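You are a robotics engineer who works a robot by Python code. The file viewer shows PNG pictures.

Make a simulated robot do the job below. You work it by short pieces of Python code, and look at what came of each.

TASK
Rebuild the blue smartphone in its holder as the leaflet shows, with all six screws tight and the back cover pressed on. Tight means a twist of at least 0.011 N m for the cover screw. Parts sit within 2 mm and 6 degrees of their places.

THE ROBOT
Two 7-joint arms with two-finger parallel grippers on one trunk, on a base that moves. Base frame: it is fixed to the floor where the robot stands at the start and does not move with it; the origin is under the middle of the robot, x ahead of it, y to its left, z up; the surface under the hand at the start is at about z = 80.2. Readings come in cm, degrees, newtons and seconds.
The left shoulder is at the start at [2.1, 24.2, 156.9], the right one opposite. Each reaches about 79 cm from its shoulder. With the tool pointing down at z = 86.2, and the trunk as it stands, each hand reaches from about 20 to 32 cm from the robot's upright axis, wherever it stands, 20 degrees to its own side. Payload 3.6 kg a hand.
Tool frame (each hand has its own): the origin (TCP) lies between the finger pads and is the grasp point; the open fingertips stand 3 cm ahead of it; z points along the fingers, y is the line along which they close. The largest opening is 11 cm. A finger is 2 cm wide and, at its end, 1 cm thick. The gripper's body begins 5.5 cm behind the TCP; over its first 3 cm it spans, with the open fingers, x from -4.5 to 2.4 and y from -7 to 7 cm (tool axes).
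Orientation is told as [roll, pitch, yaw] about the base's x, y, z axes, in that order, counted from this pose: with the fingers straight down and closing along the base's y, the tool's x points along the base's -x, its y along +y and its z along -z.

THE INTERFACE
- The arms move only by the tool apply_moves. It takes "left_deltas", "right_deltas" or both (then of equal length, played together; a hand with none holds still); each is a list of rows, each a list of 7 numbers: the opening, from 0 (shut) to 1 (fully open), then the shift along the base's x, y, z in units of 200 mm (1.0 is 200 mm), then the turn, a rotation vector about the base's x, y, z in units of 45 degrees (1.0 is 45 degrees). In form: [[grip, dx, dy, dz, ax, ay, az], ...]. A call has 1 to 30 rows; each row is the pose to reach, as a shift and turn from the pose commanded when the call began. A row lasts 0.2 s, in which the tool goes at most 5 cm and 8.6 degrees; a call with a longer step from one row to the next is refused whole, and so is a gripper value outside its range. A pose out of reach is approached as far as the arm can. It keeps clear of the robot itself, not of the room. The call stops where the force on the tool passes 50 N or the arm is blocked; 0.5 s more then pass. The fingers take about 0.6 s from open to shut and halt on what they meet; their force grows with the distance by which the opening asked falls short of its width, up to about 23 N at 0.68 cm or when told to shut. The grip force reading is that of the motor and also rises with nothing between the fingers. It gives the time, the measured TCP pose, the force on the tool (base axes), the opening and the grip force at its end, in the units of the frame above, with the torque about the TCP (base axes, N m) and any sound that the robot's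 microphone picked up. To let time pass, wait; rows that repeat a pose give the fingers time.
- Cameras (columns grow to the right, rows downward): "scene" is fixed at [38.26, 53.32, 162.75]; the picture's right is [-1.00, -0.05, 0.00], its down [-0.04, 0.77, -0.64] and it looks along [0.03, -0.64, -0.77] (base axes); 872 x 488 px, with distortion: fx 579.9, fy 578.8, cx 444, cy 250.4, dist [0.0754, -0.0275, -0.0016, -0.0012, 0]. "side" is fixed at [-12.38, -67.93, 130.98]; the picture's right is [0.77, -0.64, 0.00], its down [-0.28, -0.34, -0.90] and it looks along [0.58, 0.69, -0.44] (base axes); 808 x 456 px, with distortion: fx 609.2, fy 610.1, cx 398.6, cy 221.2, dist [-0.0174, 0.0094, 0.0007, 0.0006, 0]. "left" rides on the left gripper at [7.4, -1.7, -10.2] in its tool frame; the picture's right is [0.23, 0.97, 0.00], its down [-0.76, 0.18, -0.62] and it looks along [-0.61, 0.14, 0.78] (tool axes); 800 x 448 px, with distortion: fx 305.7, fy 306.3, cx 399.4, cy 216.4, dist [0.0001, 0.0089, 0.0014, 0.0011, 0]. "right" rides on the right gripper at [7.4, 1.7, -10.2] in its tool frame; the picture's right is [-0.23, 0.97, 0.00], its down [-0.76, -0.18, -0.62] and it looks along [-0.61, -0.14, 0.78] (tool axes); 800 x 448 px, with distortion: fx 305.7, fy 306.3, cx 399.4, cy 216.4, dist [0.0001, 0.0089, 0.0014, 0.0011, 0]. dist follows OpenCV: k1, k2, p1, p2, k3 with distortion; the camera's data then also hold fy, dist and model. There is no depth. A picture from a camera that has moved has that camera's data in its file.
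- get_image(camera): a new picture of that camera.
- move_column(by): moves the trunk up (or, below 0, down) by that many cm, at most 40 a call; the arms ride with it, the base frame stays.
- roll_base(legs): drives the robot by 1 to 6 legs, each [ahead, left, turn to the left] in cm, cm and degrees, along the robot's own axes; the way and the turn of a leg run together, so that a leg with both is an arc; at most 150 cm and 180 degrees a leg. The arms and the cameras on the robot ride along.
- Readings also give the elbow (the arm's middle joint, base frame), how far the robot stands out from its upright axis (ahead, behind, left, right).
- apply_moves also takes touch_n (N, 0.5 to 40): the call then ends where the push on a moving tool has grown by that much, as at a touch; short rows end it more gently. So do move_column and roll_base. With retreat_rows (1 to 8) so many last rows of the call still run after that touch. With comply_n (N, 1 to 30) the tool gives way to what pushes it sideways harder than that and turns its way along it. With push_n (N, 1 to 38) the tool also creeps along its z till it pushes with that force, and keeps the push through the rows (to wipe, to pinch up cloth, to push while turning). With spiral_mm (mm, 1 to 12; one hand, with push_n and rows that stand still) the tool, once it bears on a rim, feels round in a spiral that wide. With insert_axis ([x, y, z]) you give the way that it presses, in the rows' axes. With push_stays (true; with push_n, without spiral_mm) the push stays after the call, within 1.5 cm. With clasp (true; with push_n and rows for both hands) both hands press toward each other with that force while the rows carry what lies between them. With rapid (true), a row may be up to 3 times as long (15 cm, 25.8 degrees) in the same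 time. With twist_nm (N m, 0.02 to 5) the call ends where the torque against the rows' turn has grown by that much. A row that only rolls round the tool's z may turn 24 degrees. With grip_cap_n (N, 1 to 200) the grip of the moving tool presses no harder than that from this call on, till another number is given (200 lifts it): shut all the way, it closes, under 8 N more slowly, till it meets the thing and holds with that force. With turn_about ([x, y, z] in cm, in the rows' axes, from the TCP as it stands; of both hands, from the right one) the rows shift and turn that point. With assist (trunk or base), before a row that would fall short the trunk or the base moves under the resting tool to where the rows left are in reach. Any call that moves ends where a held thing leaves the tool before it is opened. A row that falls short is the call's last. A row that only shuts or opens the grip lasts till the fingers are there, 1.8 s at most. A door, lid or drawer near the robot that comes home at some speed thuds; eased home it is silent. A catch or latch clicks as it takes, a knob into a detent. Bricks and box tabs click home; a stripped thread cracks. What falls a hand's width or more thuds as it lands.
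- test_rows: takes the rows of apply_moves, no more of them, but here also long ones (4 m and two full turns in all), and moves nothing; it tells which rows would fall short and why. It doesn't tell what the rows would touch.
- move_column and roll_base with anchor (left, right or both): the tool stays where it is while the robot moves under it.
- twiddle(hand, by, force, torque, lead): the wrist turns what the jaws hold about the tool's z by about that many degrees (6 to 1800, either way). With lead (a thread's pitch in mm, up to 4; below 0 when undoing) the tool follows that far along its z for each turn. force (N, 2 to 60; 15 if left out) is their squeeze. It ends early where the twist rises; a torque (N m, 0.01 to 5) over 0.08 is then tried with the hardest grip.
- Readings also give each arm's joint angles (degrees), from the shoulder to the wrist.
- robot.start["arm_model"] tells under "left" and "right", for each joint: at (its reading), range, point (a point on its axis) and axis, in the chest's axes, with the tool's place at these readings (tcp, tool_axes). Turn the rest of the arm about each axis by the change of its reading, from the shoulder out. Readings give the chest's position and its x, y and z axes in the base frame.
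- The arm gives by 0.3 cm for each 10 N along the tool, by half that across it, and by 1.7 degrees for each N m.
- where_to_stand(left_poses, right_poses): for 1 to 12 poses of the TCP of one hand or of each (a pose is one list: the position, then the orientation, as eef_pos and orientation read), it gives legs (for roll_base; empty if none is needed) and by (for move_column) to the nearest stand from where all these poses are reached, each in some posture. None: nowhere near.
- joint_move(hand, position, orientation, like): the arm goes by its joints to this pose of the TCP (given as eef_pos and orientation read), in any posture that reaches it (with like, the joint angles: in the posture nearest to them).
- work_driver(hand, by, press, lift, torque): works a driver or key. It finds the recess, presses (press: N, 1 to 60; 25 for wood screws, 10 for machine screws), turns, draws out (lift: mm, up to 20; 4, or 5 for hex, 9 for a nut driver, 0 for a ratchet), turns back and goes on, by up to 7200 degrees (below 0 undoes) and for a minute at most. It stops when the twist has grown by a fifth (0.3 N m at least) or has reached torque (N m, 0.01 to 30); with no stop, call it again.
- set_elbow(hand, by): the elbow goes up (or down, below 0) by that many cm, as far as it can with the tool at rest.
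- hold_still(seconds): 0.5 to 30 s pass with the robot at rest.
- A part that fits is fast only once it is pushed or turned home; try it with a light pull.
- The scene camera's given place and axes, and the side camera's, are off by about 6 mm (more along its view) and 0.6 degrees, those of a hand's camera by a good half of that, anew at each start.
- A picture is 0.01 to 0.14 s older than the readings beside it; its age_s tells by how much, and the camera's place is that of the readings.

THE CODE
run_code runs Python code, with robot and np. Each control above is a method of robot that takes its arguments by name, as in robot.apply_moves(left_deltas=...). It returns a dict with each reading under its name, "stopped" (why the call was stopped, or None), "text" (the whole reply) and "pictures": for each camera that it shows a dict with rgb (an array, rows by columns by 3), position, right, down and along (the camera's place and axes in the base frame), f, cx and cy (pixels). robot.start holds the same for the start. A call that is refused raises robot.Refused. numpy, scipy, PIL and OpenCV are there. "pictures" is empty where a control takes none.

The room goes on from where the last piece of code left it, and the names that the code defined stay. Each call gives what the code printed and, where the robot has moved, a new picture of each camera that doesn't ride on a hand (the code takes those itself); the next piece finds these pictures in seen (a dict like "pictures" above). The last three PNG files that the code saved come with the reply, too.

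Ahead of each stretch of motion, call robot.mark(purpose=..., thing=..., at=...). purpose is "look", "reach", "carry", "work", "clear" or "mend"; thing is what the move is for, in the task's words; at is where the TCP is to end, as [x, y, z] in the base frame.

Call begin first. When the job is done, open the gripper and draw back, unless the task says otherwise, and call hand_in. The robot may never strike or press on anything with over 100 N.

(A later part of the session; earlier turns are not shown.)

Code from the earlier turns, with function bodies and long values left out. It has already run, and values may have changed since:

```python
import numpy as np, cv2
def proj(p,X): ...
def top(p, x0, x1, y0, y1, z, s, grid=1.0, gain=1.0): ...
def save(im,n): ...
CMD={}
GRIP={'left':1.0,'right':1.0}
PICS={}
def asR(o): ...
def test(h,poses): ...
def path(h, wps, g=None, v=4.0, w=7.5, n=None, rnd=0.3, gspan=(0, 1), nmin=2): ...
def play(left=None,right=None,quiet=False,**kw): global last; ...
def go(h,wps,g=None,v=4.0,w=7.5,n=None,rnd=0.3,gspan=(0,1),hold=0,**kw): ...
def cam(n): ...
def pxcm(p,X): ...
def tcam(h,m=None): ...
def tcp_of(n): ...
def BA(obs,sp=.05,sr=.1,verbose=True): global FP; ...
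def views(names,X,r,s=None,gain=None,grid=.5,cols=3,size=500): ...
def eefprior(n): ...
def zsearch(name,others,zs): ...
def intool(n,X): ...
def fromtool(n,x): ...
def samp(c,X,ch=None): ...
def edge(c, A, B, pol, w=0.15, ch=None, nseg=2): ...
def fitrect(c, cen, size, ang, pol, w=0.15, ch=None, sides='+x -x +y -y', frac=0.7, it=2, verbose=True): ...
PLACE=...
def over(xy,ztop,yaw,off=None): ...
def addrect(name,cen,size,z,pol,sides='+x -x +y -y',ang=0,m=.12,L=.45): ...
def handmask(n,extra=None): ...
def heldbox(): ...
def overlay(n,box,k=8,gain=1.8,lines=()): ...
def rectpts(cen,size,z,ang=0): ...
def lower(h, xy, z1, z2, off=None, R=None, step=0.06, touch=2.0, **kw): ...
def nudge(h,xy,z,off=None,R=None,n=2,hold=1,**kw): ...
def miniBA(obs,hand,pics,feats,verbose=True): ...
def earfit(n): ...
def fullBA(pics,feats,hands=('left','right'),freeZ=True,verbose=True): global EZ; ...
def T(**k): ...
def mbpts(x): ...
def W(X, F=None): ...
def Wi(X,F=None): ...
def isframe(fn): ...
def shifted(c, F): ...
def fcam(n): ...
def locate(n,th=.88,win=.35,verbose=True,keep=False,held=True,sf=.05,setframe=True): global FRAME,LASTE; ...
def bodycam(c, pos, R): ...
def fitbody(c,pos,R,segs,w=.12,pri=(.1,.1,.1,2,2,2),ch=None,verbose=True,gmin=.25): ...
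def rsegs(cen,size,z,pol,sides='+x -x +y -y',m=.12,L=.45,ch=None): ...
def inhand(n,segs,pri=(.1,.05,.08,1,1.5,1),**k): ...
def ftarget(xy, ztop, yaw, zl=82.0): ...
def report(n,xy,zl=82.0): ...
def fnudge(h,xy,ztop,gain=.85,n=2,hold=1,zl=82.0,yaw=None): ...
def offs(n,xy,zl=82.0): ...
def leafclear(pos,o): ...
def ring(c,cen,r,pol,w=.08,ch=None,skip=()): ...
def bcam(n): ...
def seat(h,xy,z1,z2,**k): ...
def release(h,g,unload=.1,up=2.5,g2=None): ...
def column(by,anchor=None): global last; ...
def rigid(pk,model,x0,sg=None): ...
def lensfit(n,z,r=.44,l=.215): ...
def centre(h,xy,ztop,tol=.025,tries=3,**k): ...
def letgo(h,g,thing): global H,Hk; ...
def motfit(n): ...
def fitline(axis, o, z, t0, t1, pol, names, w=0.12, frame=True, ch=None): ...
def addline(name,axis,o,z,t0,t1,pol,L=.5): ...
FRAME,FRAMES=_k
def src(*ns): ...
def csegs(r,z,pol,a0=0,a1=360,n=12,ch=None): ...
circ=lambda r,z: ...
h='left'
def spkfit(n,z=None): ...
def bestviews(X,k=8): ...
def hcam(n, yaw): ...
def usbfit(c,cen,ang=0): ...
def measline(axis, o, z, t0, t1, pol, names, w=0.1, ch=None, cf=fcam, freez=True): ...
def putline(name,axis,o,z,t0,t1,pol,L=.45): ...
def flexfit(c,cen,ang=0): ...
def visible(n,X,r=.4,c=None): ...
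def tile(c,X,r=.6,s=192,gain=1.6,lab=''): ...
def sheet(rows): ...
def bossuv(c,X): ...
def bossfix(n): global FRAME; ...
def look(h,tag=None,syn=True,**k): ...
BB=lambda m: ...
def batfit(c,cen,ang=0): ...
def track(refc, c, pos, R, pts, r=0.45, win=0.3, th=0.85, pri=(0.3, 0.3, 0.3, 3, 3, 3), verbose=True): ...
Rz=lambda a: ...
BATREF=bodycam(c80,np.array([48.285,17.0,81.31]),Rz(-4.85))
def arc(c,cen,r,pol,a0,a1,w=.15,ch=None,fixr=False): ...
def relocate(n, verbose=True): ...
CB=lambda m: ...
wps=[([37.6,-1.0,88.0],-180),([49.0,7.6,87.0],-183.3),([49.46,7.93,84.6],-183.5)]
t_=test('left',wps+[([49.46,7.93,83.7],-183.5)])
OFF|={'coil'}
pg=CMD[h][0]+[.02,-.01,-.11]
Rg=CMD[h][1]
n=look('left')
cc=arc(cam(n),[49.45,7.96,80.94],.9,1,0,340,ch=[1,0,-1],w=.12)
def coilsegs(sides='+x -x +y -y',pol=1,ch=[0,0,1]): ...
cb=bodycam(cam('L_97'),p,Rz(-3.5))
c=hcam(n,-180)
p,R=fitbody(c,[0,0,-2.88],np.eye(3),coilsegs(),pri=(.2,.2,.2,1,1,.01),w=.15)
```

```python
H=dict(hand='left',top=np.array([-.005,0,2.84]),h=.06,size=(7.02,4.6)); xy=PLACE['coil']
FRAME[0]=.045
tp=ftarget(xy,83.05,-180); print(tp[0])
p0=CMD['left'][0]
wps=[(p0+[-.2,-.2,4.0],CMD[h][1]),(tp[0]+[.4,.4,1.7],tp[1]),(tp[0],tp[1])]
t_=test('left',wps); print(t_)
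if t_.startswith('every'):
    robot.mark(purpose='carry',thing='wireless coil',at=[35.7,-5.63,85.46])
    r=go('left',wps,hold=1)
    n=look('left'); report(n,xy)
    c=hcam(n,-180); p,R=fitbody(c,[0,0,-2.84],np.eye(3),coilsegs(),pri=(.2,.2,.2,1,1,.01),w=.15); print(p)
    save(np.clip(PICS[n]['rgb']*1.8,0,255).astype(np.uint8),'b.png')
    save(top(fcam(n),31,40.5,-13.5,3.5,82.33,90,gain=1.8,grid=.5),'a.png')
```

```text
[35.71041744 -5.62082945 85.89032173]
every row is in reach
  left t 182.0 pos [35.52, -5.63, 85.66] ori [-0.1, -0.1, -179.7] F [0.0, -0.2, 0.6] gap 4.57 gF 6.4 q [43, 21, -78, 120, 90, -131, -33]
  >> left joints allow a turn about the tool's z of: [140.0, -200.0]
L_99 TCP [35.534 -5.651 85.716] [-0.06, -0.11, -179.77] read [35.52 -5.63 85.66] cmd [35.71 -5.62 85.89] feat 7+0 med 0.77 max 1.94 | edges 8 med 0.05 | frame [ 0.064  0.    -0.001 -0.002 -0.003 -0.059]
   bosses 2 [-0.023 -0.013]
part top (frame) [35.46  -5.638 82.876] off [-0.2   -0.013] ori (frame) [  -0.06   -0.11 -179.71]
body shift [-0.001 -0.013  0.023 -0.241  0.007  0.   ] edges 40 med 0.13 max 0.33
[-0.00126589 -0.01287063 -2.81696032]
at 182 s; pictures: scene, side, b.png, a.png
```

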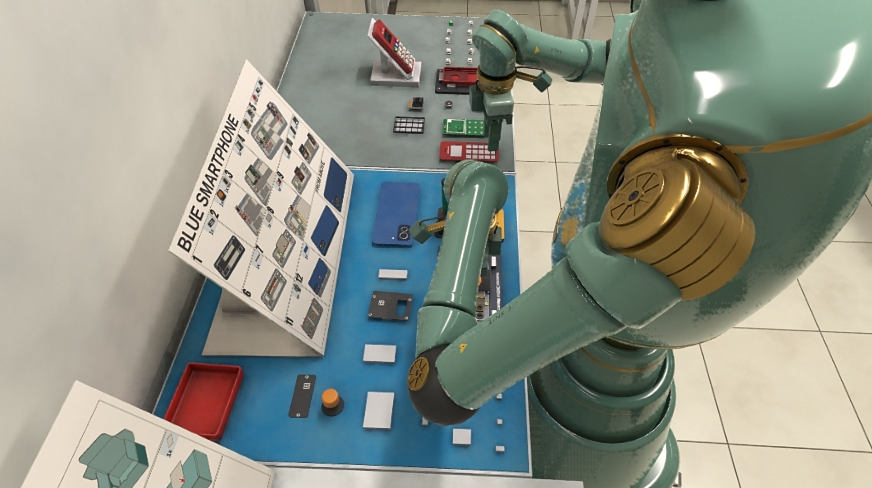

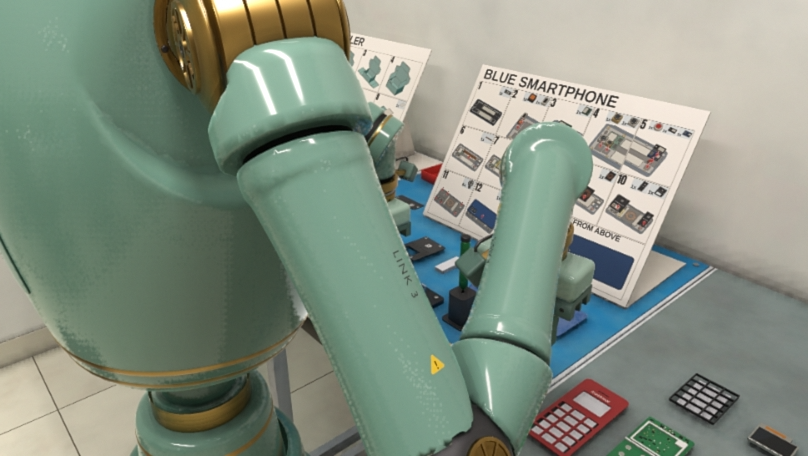

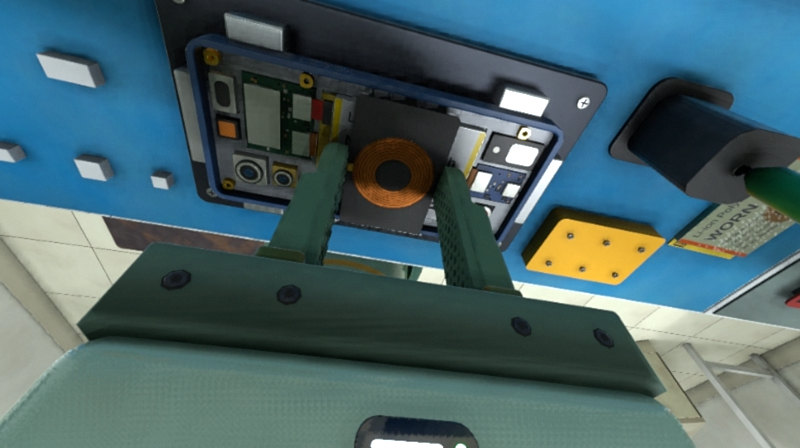

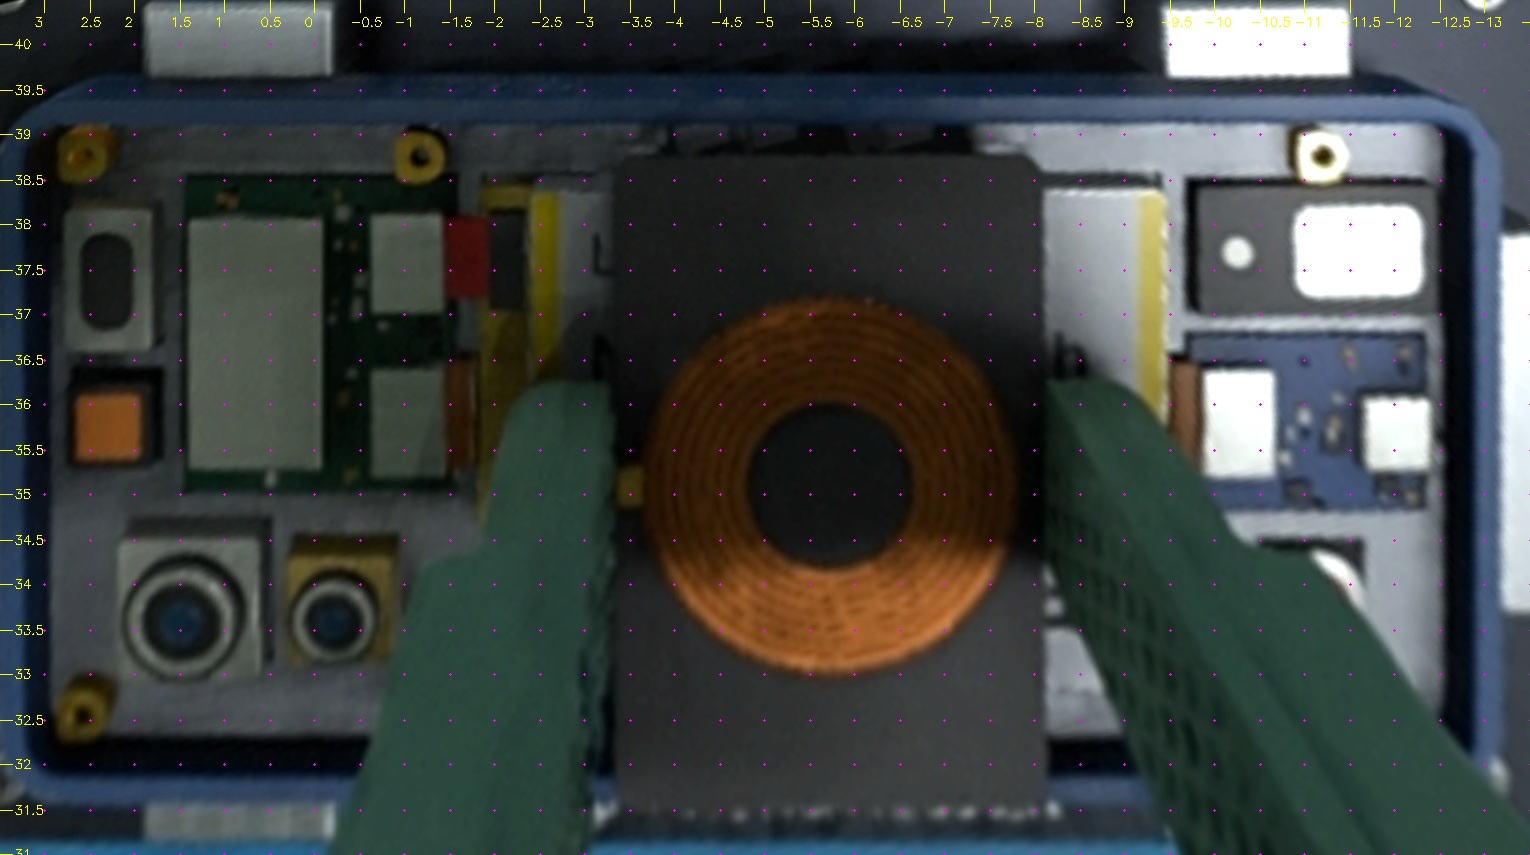

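```python
def walls(n):
    c=fcam(n); out=[]
    for x0,pol in ((39.22,1),(32.1,-1)):
        v=[]
        for y0 in (2.0,1.5,1,.5,0,-2,-2.5,-8.8,-9.3,-10,-11.9):
            X=np.array([x0,y0,82.63])
            if not visible(n,X,.2): continue
            P_,g=edge(c,X+[0,.2,0],X-[0,.2,0],pol,.12,[-1,0,1],1)[0]; v.append(P_[0])
        out.append(np.median(v) if v else np.nan)
    print('   walls',np.round(out,3),'mid',np.mean(out).round(3)); return out
for m in ('L_56','L_88','L_79','L_95',n): walls(m)
p0,Ra=CMD[h]; tp=ftarget(xy,82.78,-180)
r=go(h,[(p0+[.15,.01,-.08],Rz(-.15)@Ra)],n=2,hold=2)
n=look('left'); report(n,xy); walls(n)
```

```text
walls [39.17  32.109] mid 35.639
   walls [39.162 32.11 ] mid 35.636
   walls [39.183 32.126] mid 35.654
   walls [39.208 32.16 ] mid 35.684
   walls [39.206 32.148] mid 35.677
  left t 182.9 pos [35.67, -5.57, 85.67] ori [0.1, 0.0, -179.7] F [-0.5, 0.0, 0.0] gap 4.57 gF 6.9 q [43, 22, -78, 120, 89, -130, -33]
  >> left_mean force: [0.13, 0.03, -0.28]
  >> right_mean force: [-0.11, -0.35, 0.21]
  >> left joints allow a turn about the tool's z of: [140.0, -200.0]
L_100 TCP [35.671 -5.549 85.687] [0.01, -0.03, -179.75] read [35.67 -5.57 85.67] cmd [35.68 -5.64 85.64] feat 8+0 med 0.88 max 2.34 | edges 8 med 0.05 | frame [ 0.072  0.001  0.    -0.     0.002 -0.085]
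   bosses 2 [-0.026 -0.014]
part top (frame) [35.594 -5.538 82.846] off [-0.066  0.087] ori (frame) [   0.01   -0.03 -179.67]
   walls [39.198 32.143] mid 35.671
at 183 s; pictures: scene, side
```

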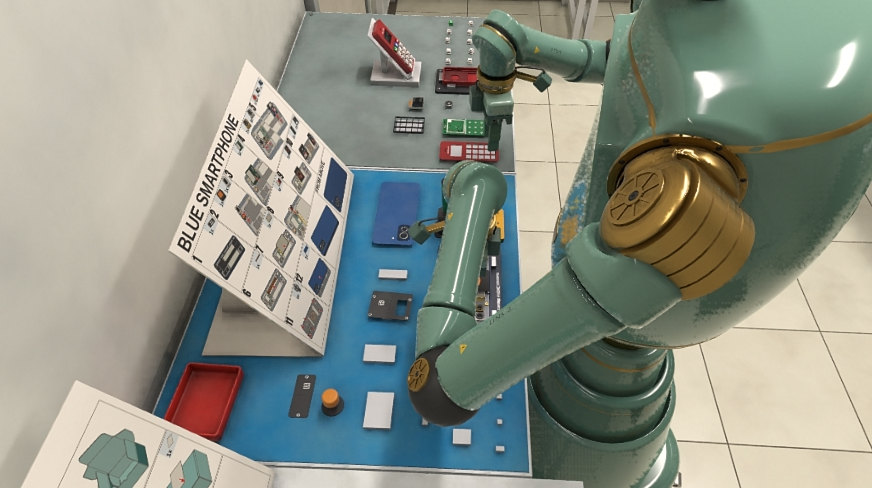

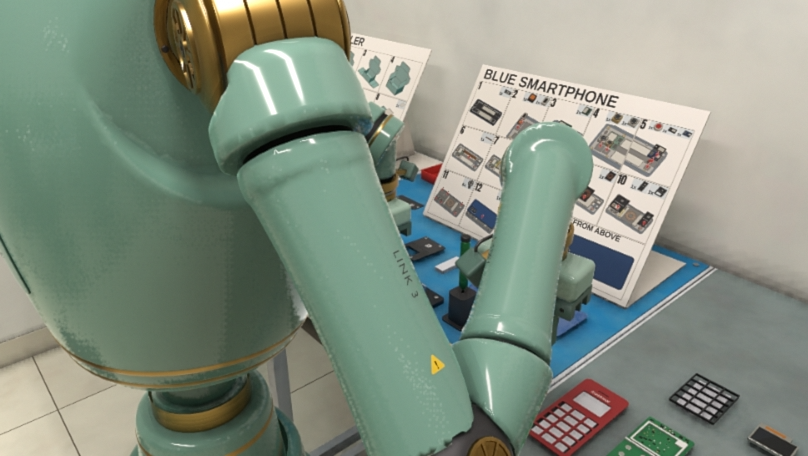

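```python
p0,Ra=CMD[h]; Rt=Rz(-.2)@Ra
rows=[(p0+[.055,-.06,-.06],Rt,0.),(p0+[.055,-.06,-.13],Rt,0.)]+[(p0+[.055,-.06,-.2],Rt,0.)]*3
r=play(left=rows)
n=look('left'); report(n,xy); walls(n)
c=hcam(n,-180); p,R=fitbody(c,[0,0,-2.84],np.eye(3),coilsegs(),pri=(.2,.2,.2,1,2,.01),w=.15); print(p)
save(top(fcam(n),31,40.5,-10,-1,82.6,110,gain=2.2,grid=.5),'a.png')
```

```text
left t 184.0 pos [35.74, -5.76, 85.4] ori [-0.1, -0.1, 179.8] F [0.6, 0.2, 0.0] gap 4.57 gF 6.5 q [43, 21, -78, 120, 89, -130, -34]
  >> left_mean force: [0.19, 0.04, 0.2]
  >> right_mean force: [0.26, 0.21, -0.23]
  >> left joints allow a turn about the tool's z of: [130.0, -200.0]
L_101 TCP [35.821 -5.7   85.481] [-0.13, -0.11, 179.75] read [35.74 -5.76 85.4 ] cmd [35.73 -5.61 85.49] feat 8+0 med 0.85 max 2.00 | edges 8 med 0.06 | frame [ 0.056 -0.01  -0.     0.002  0.001 -0.048]
   bosses 2 [-0.026 -0.018]
part top (frame) [35.755 -5.668 82.641] off [ 0.095 -0.043] ori (frame) [ -0.13  -0.11 179.8 ]
   walls [39.205 32.145] mid 35.675
body shift [-0.007 -0.012  0.009 -0.122  0.234  0.   ] edges 40 med 0.12 max 0.34
[-0.00712829 -0.01206147 -2.83111551]
at 184 s; pictures: scene, side, a.png
```

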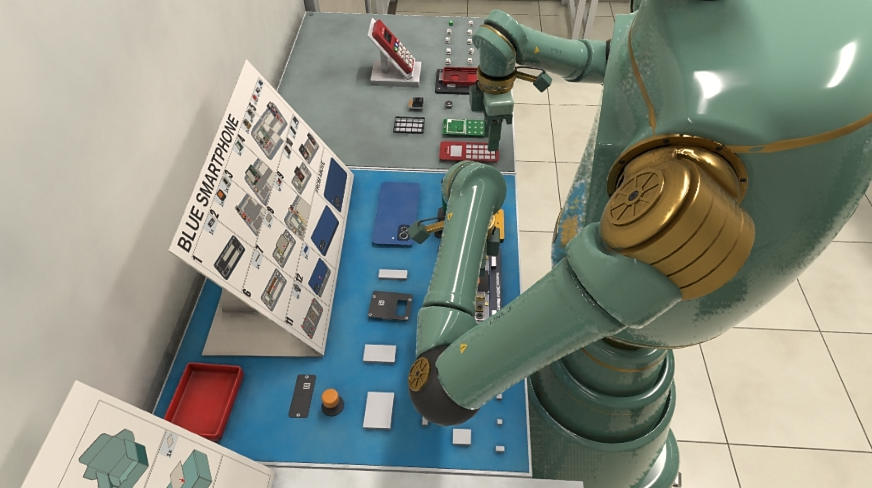

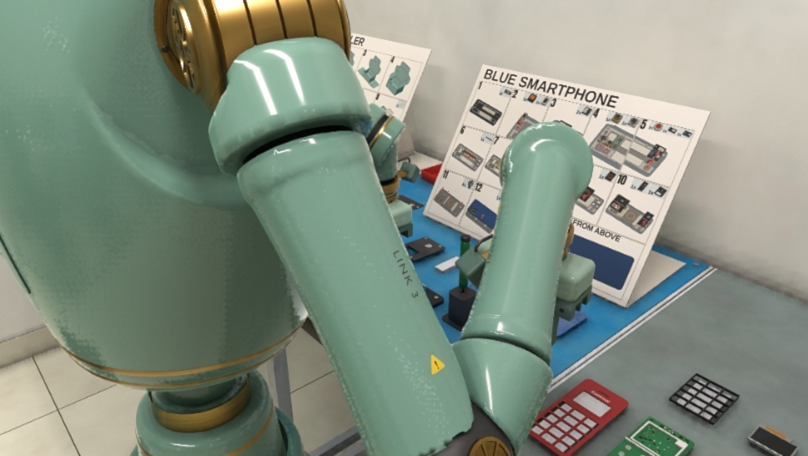

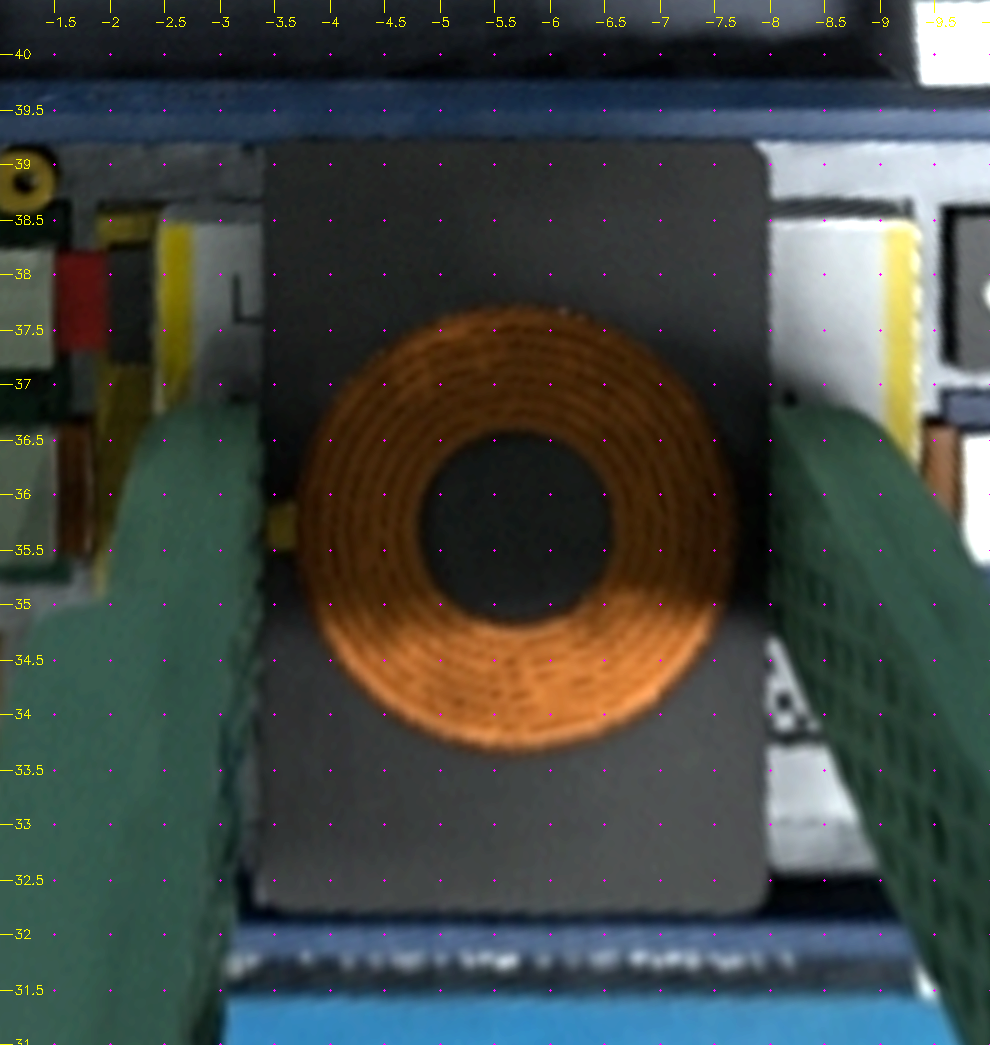

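```python
p0,Ra=CMD[h]
rows=[(p0+[-.05,.02,-.02],Ra,0.)]+[(p0+[-.05,.02,-.08],Ra,0.)]*3
r=play(left=rows)
n=look('left'); report(n,xy); walls(n)
c=hcam(n,-180); p,R=fitbody(c,[0,0,-2.84],np.eye(3),coilsegs(),pri=(.2,.2,.2,1,2,.01),w=.15); print(p)
save(top(fcam(n),31,40.5,-10,-1,82.6,110,gain=2.2,grid=.5),'a.png')
```

```text
left t 185.1 pos [35.75, -5.65, 85.38] ori [-0.1, -0.1, 179.8] F [-1.0, 1.0, 0.8] gap 4.57 gF 7.1 q [43, 22, -78, 120, 89, -130, -34]
  >> left_mean force: [-0.08, -0.32, 0.18]
  >> right_mean force: [0.02, 0.12, 0.1]
  >> left joints allow a turn about the tool's z of: [130.0, -200.0]
L_102 TCP [35.756 -5.6   85.439] [-0.09, -0.07, 179.76] read [35.75 -5.65 85.38] cmd [35.77 -5.68 85.4 ] feat 8+0 med 0.81 max 2.06 | edges 7 med 0.06 | frame [ 0.057 -0.008 -0.     0.002  0.    -0.088]
   bosses 2 [-0.027 -0.015]
part top (frame) [35.691 -5.575 82.599] off [0.031 0.05 ] ori (frame) [ -0.09  -0.07 179.84]
   walls [39.203 32.144] mid 35.673
body shift [-0.009 -0.013  0.005 -0.06   0.327  0.   ] edges 40 med 0.08 max 0.37
[-0.00907399 -0.01344138 -2.83484157]
at 185 s; pictures: scene, side, a.png
```

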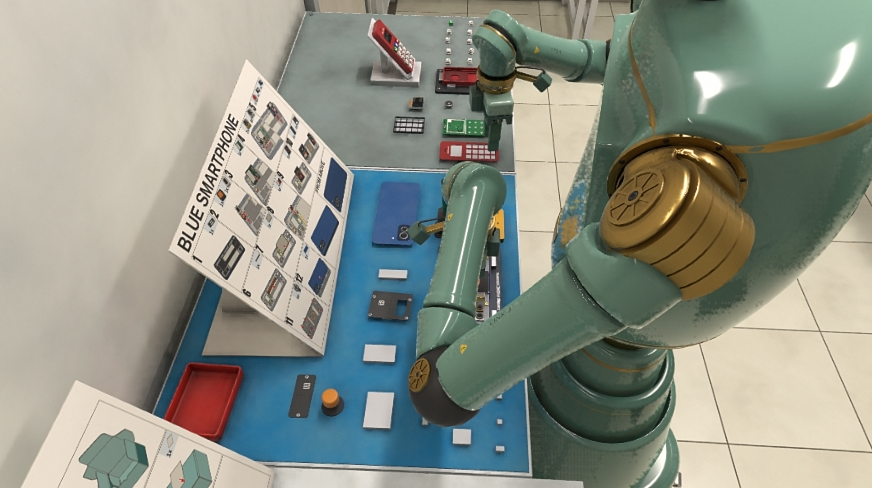

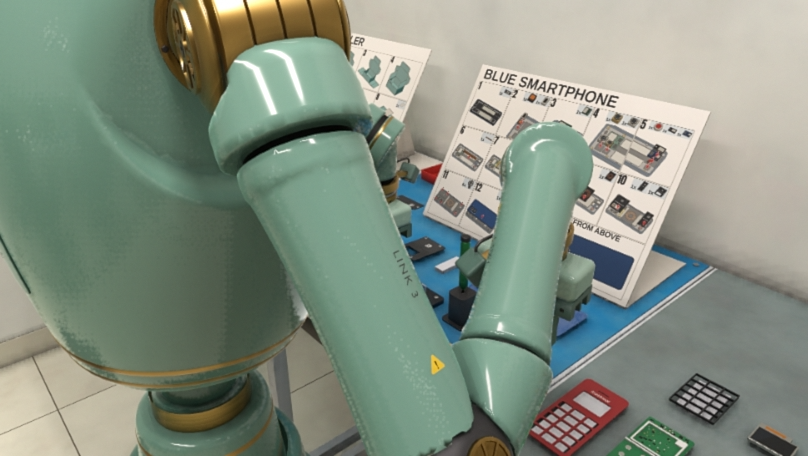

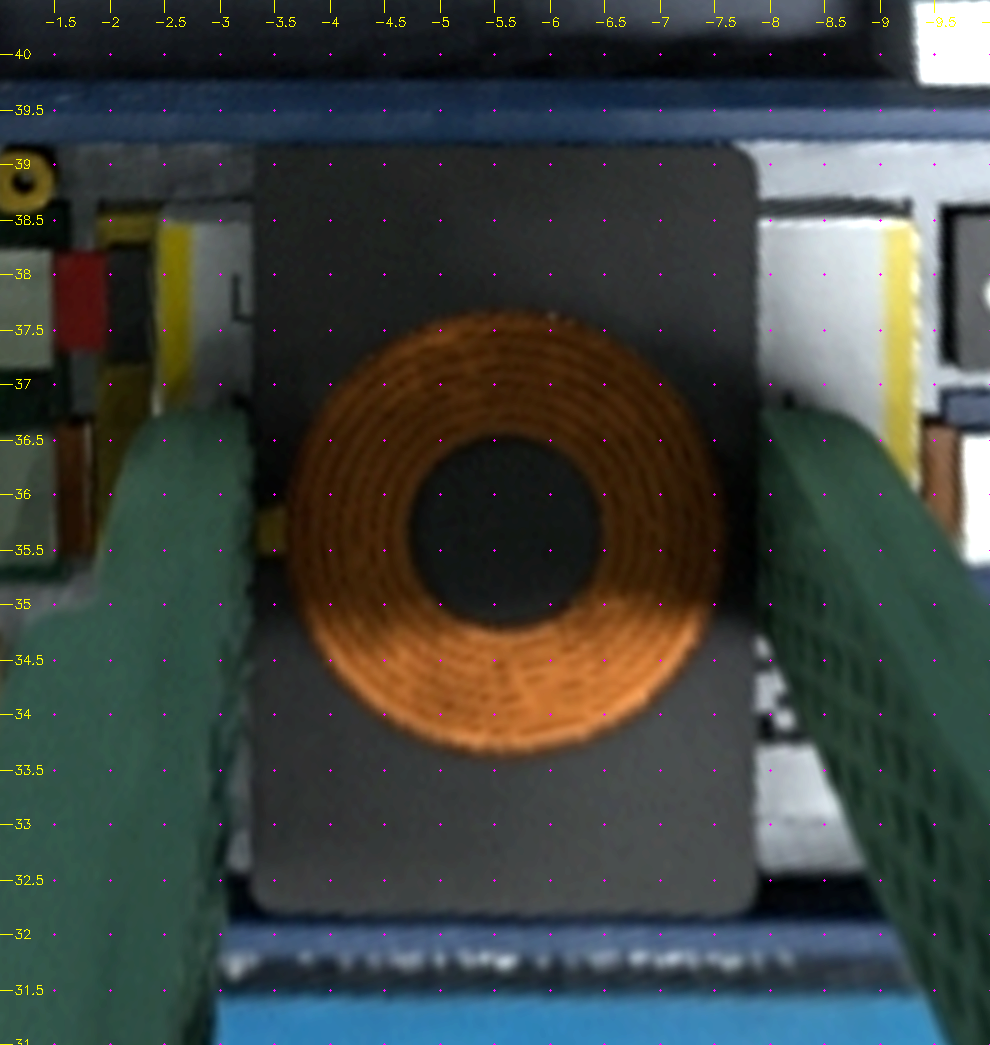

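```python
letgo('left',.45,'wireless coil')
n=look('left')
p,R=fitbody(fcam(n),[35.68,-5.59,82.48],np.eye(3),coilsegs(),pri=(.2,.2,.2,2,2,.01),w=.15); print(p)
save(top(fcam(n),31,40.5,-10,-1,82.48,110,gain=2.2,grid=.5),'a.png')
# top plate
b=bestviews([49,-.6,80.9],8); print(b)
save(views(['L_96','L_80','L_73'],[49,-.6,80.9],4.3,grid=1,size=520),'b.png')
```

```text
left t 185.7 pos [35.77, -5.65, 85.38] ori [0.0, -0.1, 179.8] F [-1.4, -0.2, 1.1] gap 4.93 gF 0.0 q [43, 22, -78, 120, 89, -130, -34]
  >> left_mean force: [-0.31, -0.01, 0.8]
  >> right_mean force: [-0.11, -0.12, -0.19]
  >> left joints allow a turn about the tool's z of: [130.0, -200.0]
L_103 TCP [35.773 -5.599 85.438] [-0.02, -0.09, 179.75] read [35.77 -5.65 85.38] cmd [35.76 -5.6  85.44] feat 8+0 med 0.82 max 1.82 | edges 8 med 0.08 | frame [ 0.061 -0.008 -0.     0.004  0.001 -0.059]
   bosses 2 [-0.026 -0.009]
body shift [ 0.001 -0.004 -0.033 -0.041  0.07   0.   ] edges 40 med 0.09 max 0.55
[35.68114922 -5.59416244 82.44727497]
[(29.9, 'L_32'), (29.1, 'L_31'), (25.3, 'L_30'), (21.4, 'L_80'), (20.8, 'L_76'), (20.7, 'L_78'), (20.7, 'L_77'), (20.6, 'L_79')]
at 186 s; pictures: scene, side, a.png, b.png
```

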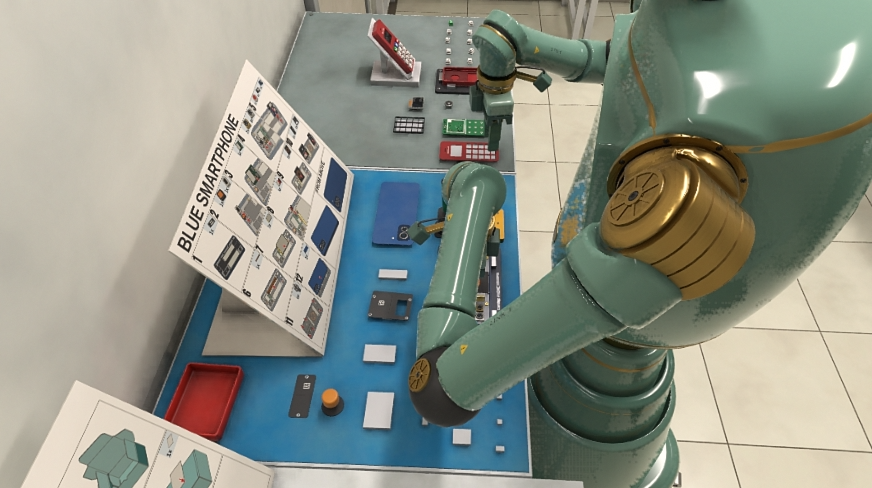

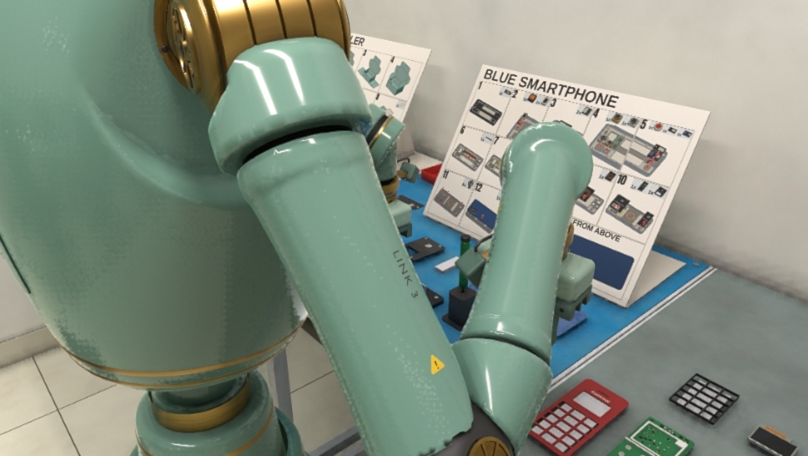

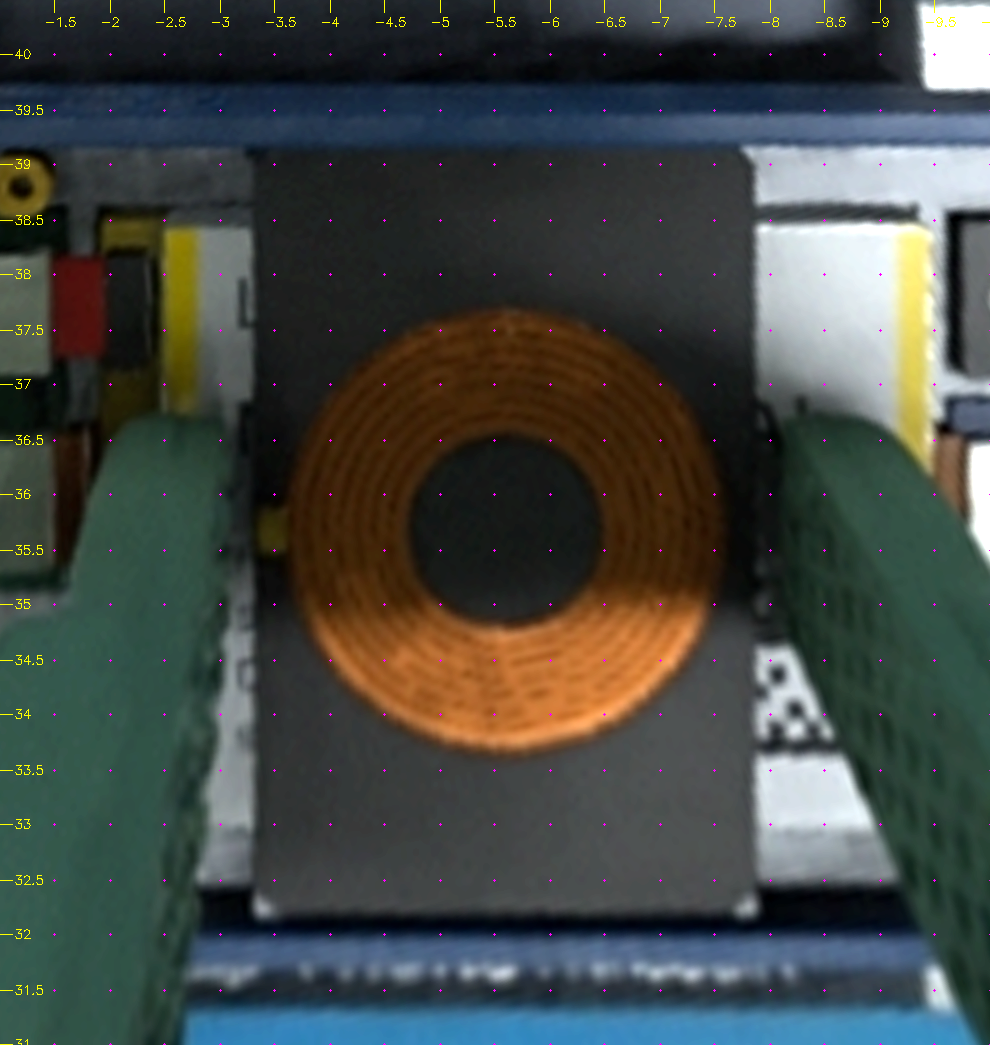

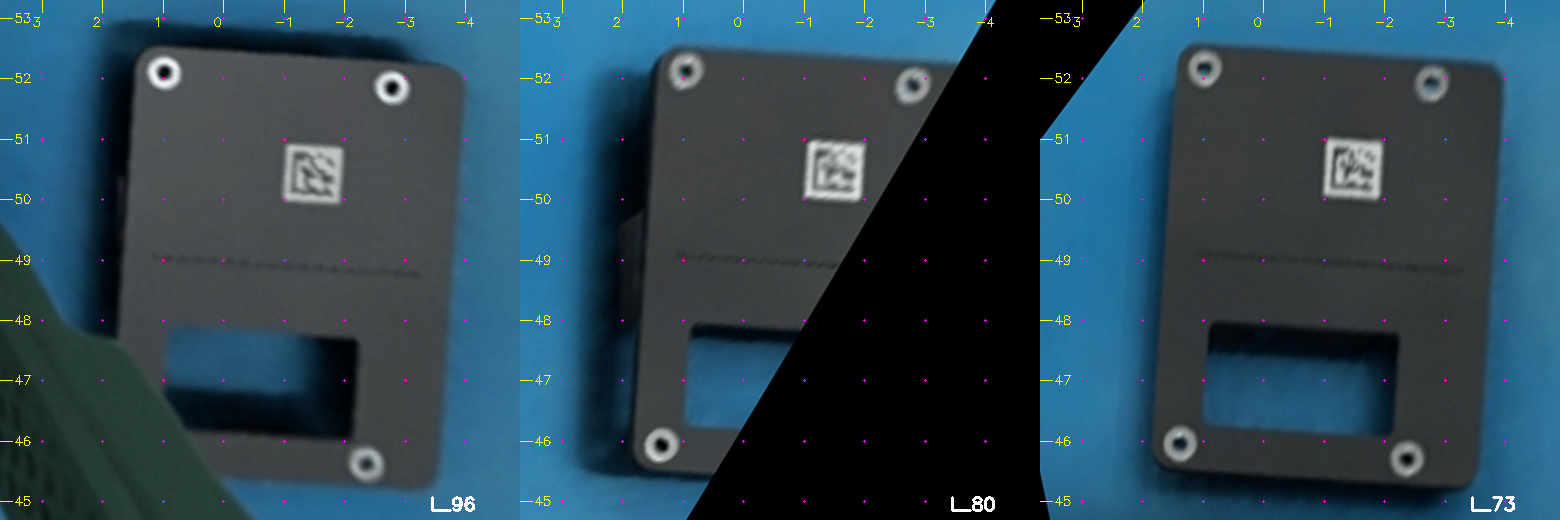

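```python
p0,Ra=CMD[h]; g0=GRIP[h]
robot.mark(purpose='work',thing='wireless coil',at=[35.73,-5.6,85.4])
q=np.array([35.73,-5.6,0])
rows=[(q+[0,0,85.8],Ra,g0),(q+[0,0,86.0],Ra,g0),(q+[0,0,86.0],Ra,0.),(q+[0,0,86.0],Ra,0.),(q+[0,0,85.9],Ra,0.),(q+[0,0,85.75],Ra,0.),(q+[0,0,85.58],Ra,0.),(q+[0,0,85.46],Ra,0.)]+[(q+[0,0,85.38],Ra,0.)]*3
r=play(left=rows,grip_cap_n=10)
n=look('left',syn=False)
def hole(c,X,r=.265):
    cen=np.array(X,float)
    for _ in range(2): cen,rr,res=ring(c,cen,r,-1,w=.1)
    return cen,rr,res
TPH=[]
for X in ((52.1,.98),(51.86,-2.78),(45.92,1.38),(45.65,-2.38)):
    pk={}
    for m in ('L_96','L_97','L_80','L_73','L_76','L_30'):
        if visible(m,[*X,80.92],.35,cam(m)):
            cen,rr,res=hole(cam(m),[*X,80.92])
            if res<.04: pk[m]=proj(cam(m),cen)
    TPH.append(T(**pk))
TPH=np.array(TPH); print(np.linalg.norm(TPH[0]-TPH[2]),np.linalg.norm(TPH[1]-TPH[3]),np.linalg.norm(TPH[0]-TPH[1]),np.linalg.norm(TPH[2]-TPH[3]))
d=(TPH[0]-TPH[2]+TPH[1]-TPH[3]); an=np.degrees(np.arctan2(d[1],d[0])); cen=TPH.mean(0); print(cen,an)
TB=lambda m: bodycam(cam(m),cen,Rz(an))
ms=['L_96','L_97','L_80','L_73','L_76','L_30']
measline(1,2.3,0,-3,3,1,ms,cf=TB,ch=[-1,0,1],w=.15); measline(1,-3.1,0,-3,3,-1,ms,cf=TB,ch=[-1,0,1],w=.15); measline(0,3.5,0,-2.7,1.9,1,ms,cf=TB,ch=[-1,0,1],w=.15); measline(0,-3.5,0,-2.7,1.9,-1,ms,cf=TB,ch=[-1,0,1],w=.15);
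```

```text
left t 190.5 pos [35.75, -5.65, 85.52] ori [-0.1, -0.2, 179.8] F [-0.2, 1.6, 5.0] gap 0.01 gF 7.2 q [43, 22, -78, 120, 89, -130, -34]
  >> left_mean force: [0.05, 0.36, 3.62]
  >> right_mean force: [-0.07, -0.22, -0.06]
  >> left joints allow a turn about the tool's z of: [130.0, -200.0]
  >> heard: snap
L_104 TCP [35.768 -5.622 85.543] [-0.11, -0.2, 179.75] read [35.75 -5.65 85.52] cmd [35.73 -5.6  85.38] feat 8+0 med 0.85 max 1.87 | edges 16 med 0.04 | frame [ 0.058 -0.007 -0.     0.002  0.001 -0.052]
   bosses 4 [-0.03  -0.003]
[52.11  0.99 80.93] [[0.3, -0.0], [0.4, 0.2], [0.1, 0.2], [-0.1, -0.4], [-0.2, -0.2], [0.2, 0.0]]
[51.86 -2.76 80.94] [[0.1, -0.0], [0.2, -0.0], [-0.0, -0.2], [0.1, 0.0], [-0.0, -0.1]]
[45.93  1.38 80.93] [[-0.1, 0.1], [-0.0, -0.1], [-0.0, -0.0]]
[45.66 -2.34 80.95] [[0.2, 0.1], [0.3, 0.0], [-0.0, -0.3], [0.0, -0.3]]
6.189687887226203 6.216990850025061 3.7540206522889283 3.734251782268211
[48.89000449 -0.68222606 80.93591504] -3.78438283236813
[('L_80', np.float64(2.416), np.float64(0.97), 5), ('L_73', np.float64(2.334), np.float64(-0.03), 13), ('L_76', np.float64(2.338), np.float64(-0.05), 13), ('L_30', np.float64(2.357), np.float64(0.02), 8)]
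 -> o 2.344 z -0.075 res [ 0.     0.007  0.003 -0.011]
[('L_96', np.float64(-3.072), np.float64(0.97), 13), ('L_97', np.float64(-3.072), np.float64(1.02), 13), ('L_73', np.float64(-3.08), np.float64(0.34), 13), ('L_76', np.float64(-3.075), np.float64(0.33), 13), ('L_30', np.float64(-3.076), np.float64(0.38), 8)]
 -> o -3.080 z -0.008 res [-0.     0.     0.004 -0.002 -0.001]
[('L_96', np.float64(3.569), np.float64(0.3), 10), ('L_97', np.float64(3.561), np.float64(0.31), 10), ('L_80', np.float64(3.504), np.float64(-0.9), 9), ('L_73', np.float64(3.524), np.float64(-1.24), 10), ('L_76', np.float64(3.514), np.float64(-1.29), 10), ('L_30', np.float64(3.521), np.float64(-0.35), 10)]
 -> o 3.548 z -0.031 res [-0.011 -0.003  0.017 -0.014 -0.006  0.017]
[('L_96', np.float64(-3.518), np.float64(0.81), 4), ('L_97', np.float64(-3.534), np.float64(0.86), 5), ('L_80', np.float64(-3.618), np.float64(-0.4), 1), ('L_73', np.float64(-3.586), np.float64(-0.76), 3), ('L_76', np.float64(-3.584), np.float64(-0.79), 2)]
 -> o -3.566 z -0.042 res [-0.014  0.005  0.036 -0.012 -0.015]
at 191 s; pictures: scene, side
```

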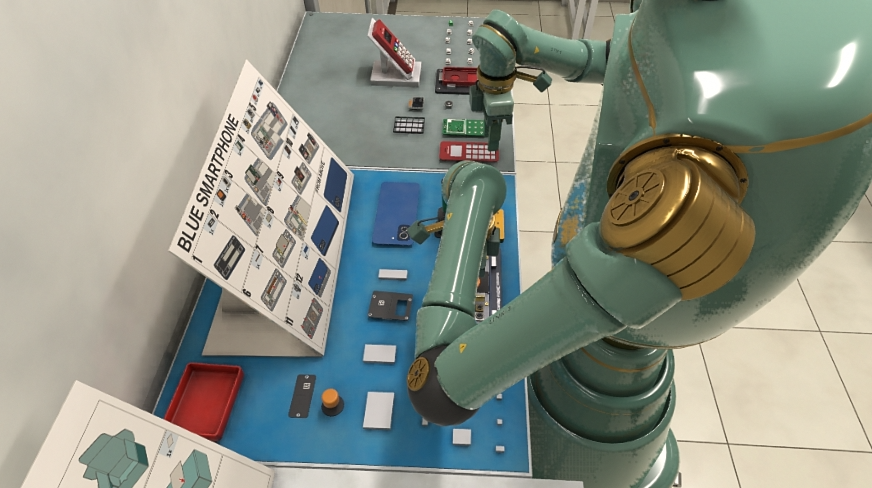

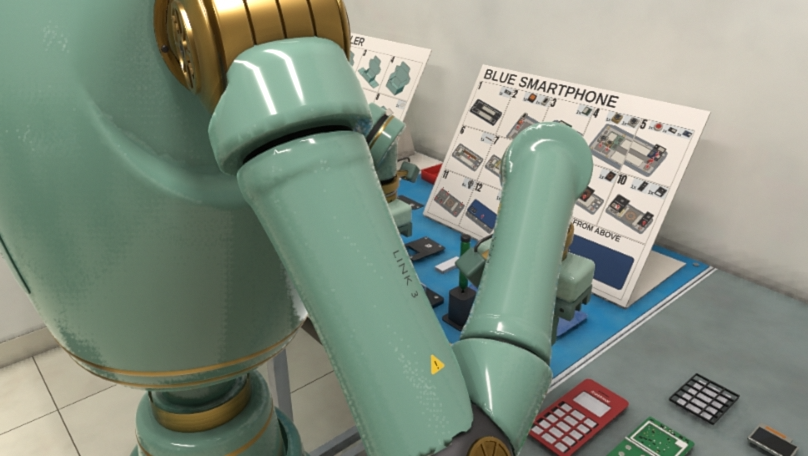

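```python
def press(thing,xy,ztop,zvia=85.95,dz=.14,R=None,g=0.,h='left',via=None):
    q=W(np.array([*xy,ztop])); q[0]-=.012; z=ztop+3.03
    R=asR([0,0,-180]) if R is None else R
    robot.mark(purpose='work',thing=thing,at=[q[0],q[1],z-dz])
    p0=CMD[h][0]; dist=np.linalg.norm(p0[:2]-q[:2])
    pp=path(h,[([p0[0],p0[1],max(zvia,p0[2])],R),([q[0],q[1],max(zvia,z+.4)],R)],g,v=2.5,n=int(3+dist//2.2),rnd=.15,gspan=(.3,.7))
    pp+=[(np.array([q[0],q[1],z+.15]),R,g),(np.array([q[0],q[1],z-.03]),R,g)]+[(np.array([q[0],q[1],z-dz]),R,g)]*3
    r=play(**{h:pp}); return r
CMD[h]=(np.array([35.76,-5.62,85.42]),asR([0,-.1,179.9]))
r=press('vibration motor',(34.0,-11.2),82.31)
n=look('left',syn=False)
print(track(BATREF,fcam(n),[35.678,-5.957,82.41],np.eye(3),[(x,y,0) for x in (-2,-1.5,-1,.8,1.9) for y in (-2.9,-2.6,2.9)],r=.3,th=.7,pri=(.3,.3,.01,.01,.01,.01))[0])
```

```text
left t 192.6 pos [33.99, -11.33, 85.4] ori [-0.2, 0.2, 179.8] F [0.5, 1.1, 2.9] gap 0.01 gF 8.1 q [44, 11, -81, 112, 89, -132, -30]
  >> left_mean force: [-0.08, 0.43, 2.35]
  >> right_mean force: [-0.18, -0.07, 0.02]
  >> left joints allow a turn about the tool's z of: [140.0, -200.0]
L_105 TCP [ 33.998 -11.248  85.337] [-0.19, 0.27, 179.76] read [ 33.99 -11.33  85.4 ] cmd [ 34.04 -11.21  85.2 ] feat 3+0 med 0.50 max 1.43 | edges 13 med 0.03 | frame [ 0.054 -0.008  0.     0.     0.001 -0.047]
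   bosses 3 [-0.021  0.001]
track [35.661 -6.026 82.414] [-0.  0. -0.] n 8 med 0.04 max 0.26
[35.66059184 -6.02602612 82.41418538]
at 193 s; pictures: scene, side
```

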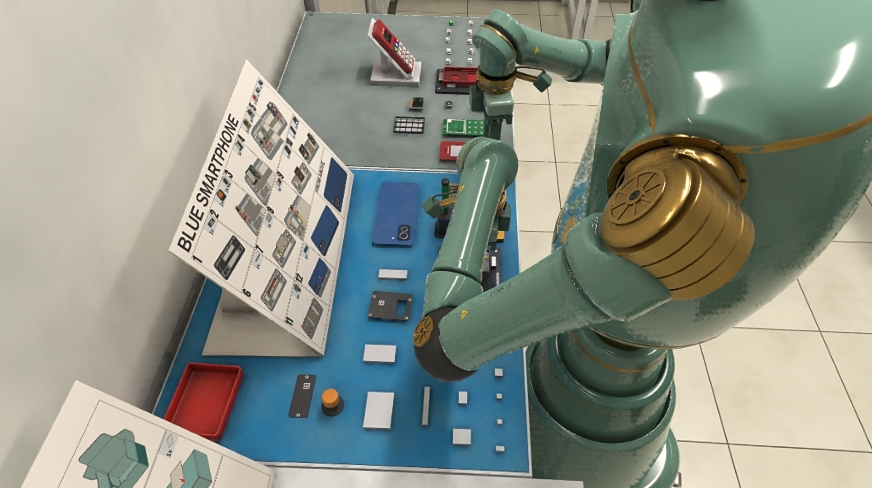

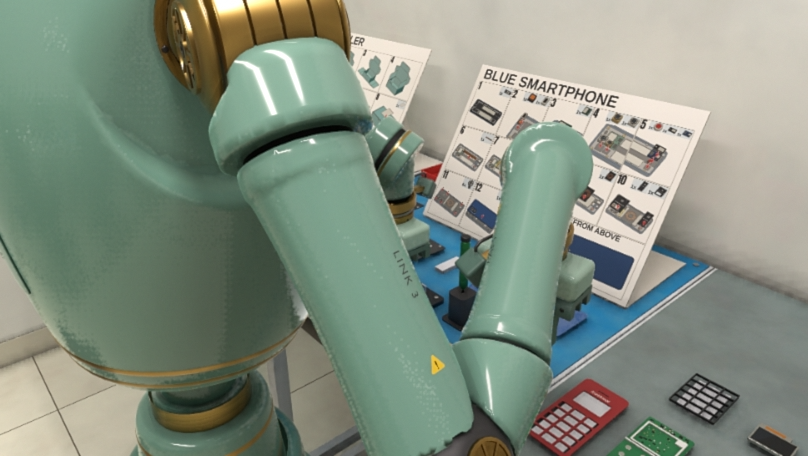

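```python
p,R=fitbody(fcam(n),[35.68,-5.6,82.46],np.eye(3),coilsegs(),pri=(.2,.2,.02,.1,.1,.01),w=.15); print(p)
p0,Ra=CMD[h]
r=play(left=[(p0+[0,0,-.06],Ra,0.)]+[(p0+[0,0,-.12],Ra,0.)]*3)
save(top(fcam(n),31,40.5,-13.5,3.5,82.4,90,gain=1.8,grid=.5),'a.png')
```

```text
body shift [-0.007 -0.037  0.039  0.016 -0.035 -0.   ] edges 40 med 0.11 max 0.33
[35.673107   -5.63665268 82.49862798]
  left t 193.5 pos [34.0, -11.34, 85.39] ori [-0.1, 0.1, 179.8] F [-0.6, 1.8, 7.6] gap 0.01 gF 7.7 q [44, 11, -81, 112, 89, -132, -30]
  >> left_mean force: [-0.29, 1.21, 7.23]
  >> right_mean force: [-0.19, 0.2, -0.12]
  >> left joints allow a turn about the tool's z of: [140.0, -200.0]
at 194 s; pictures: scene, side, a.png
```

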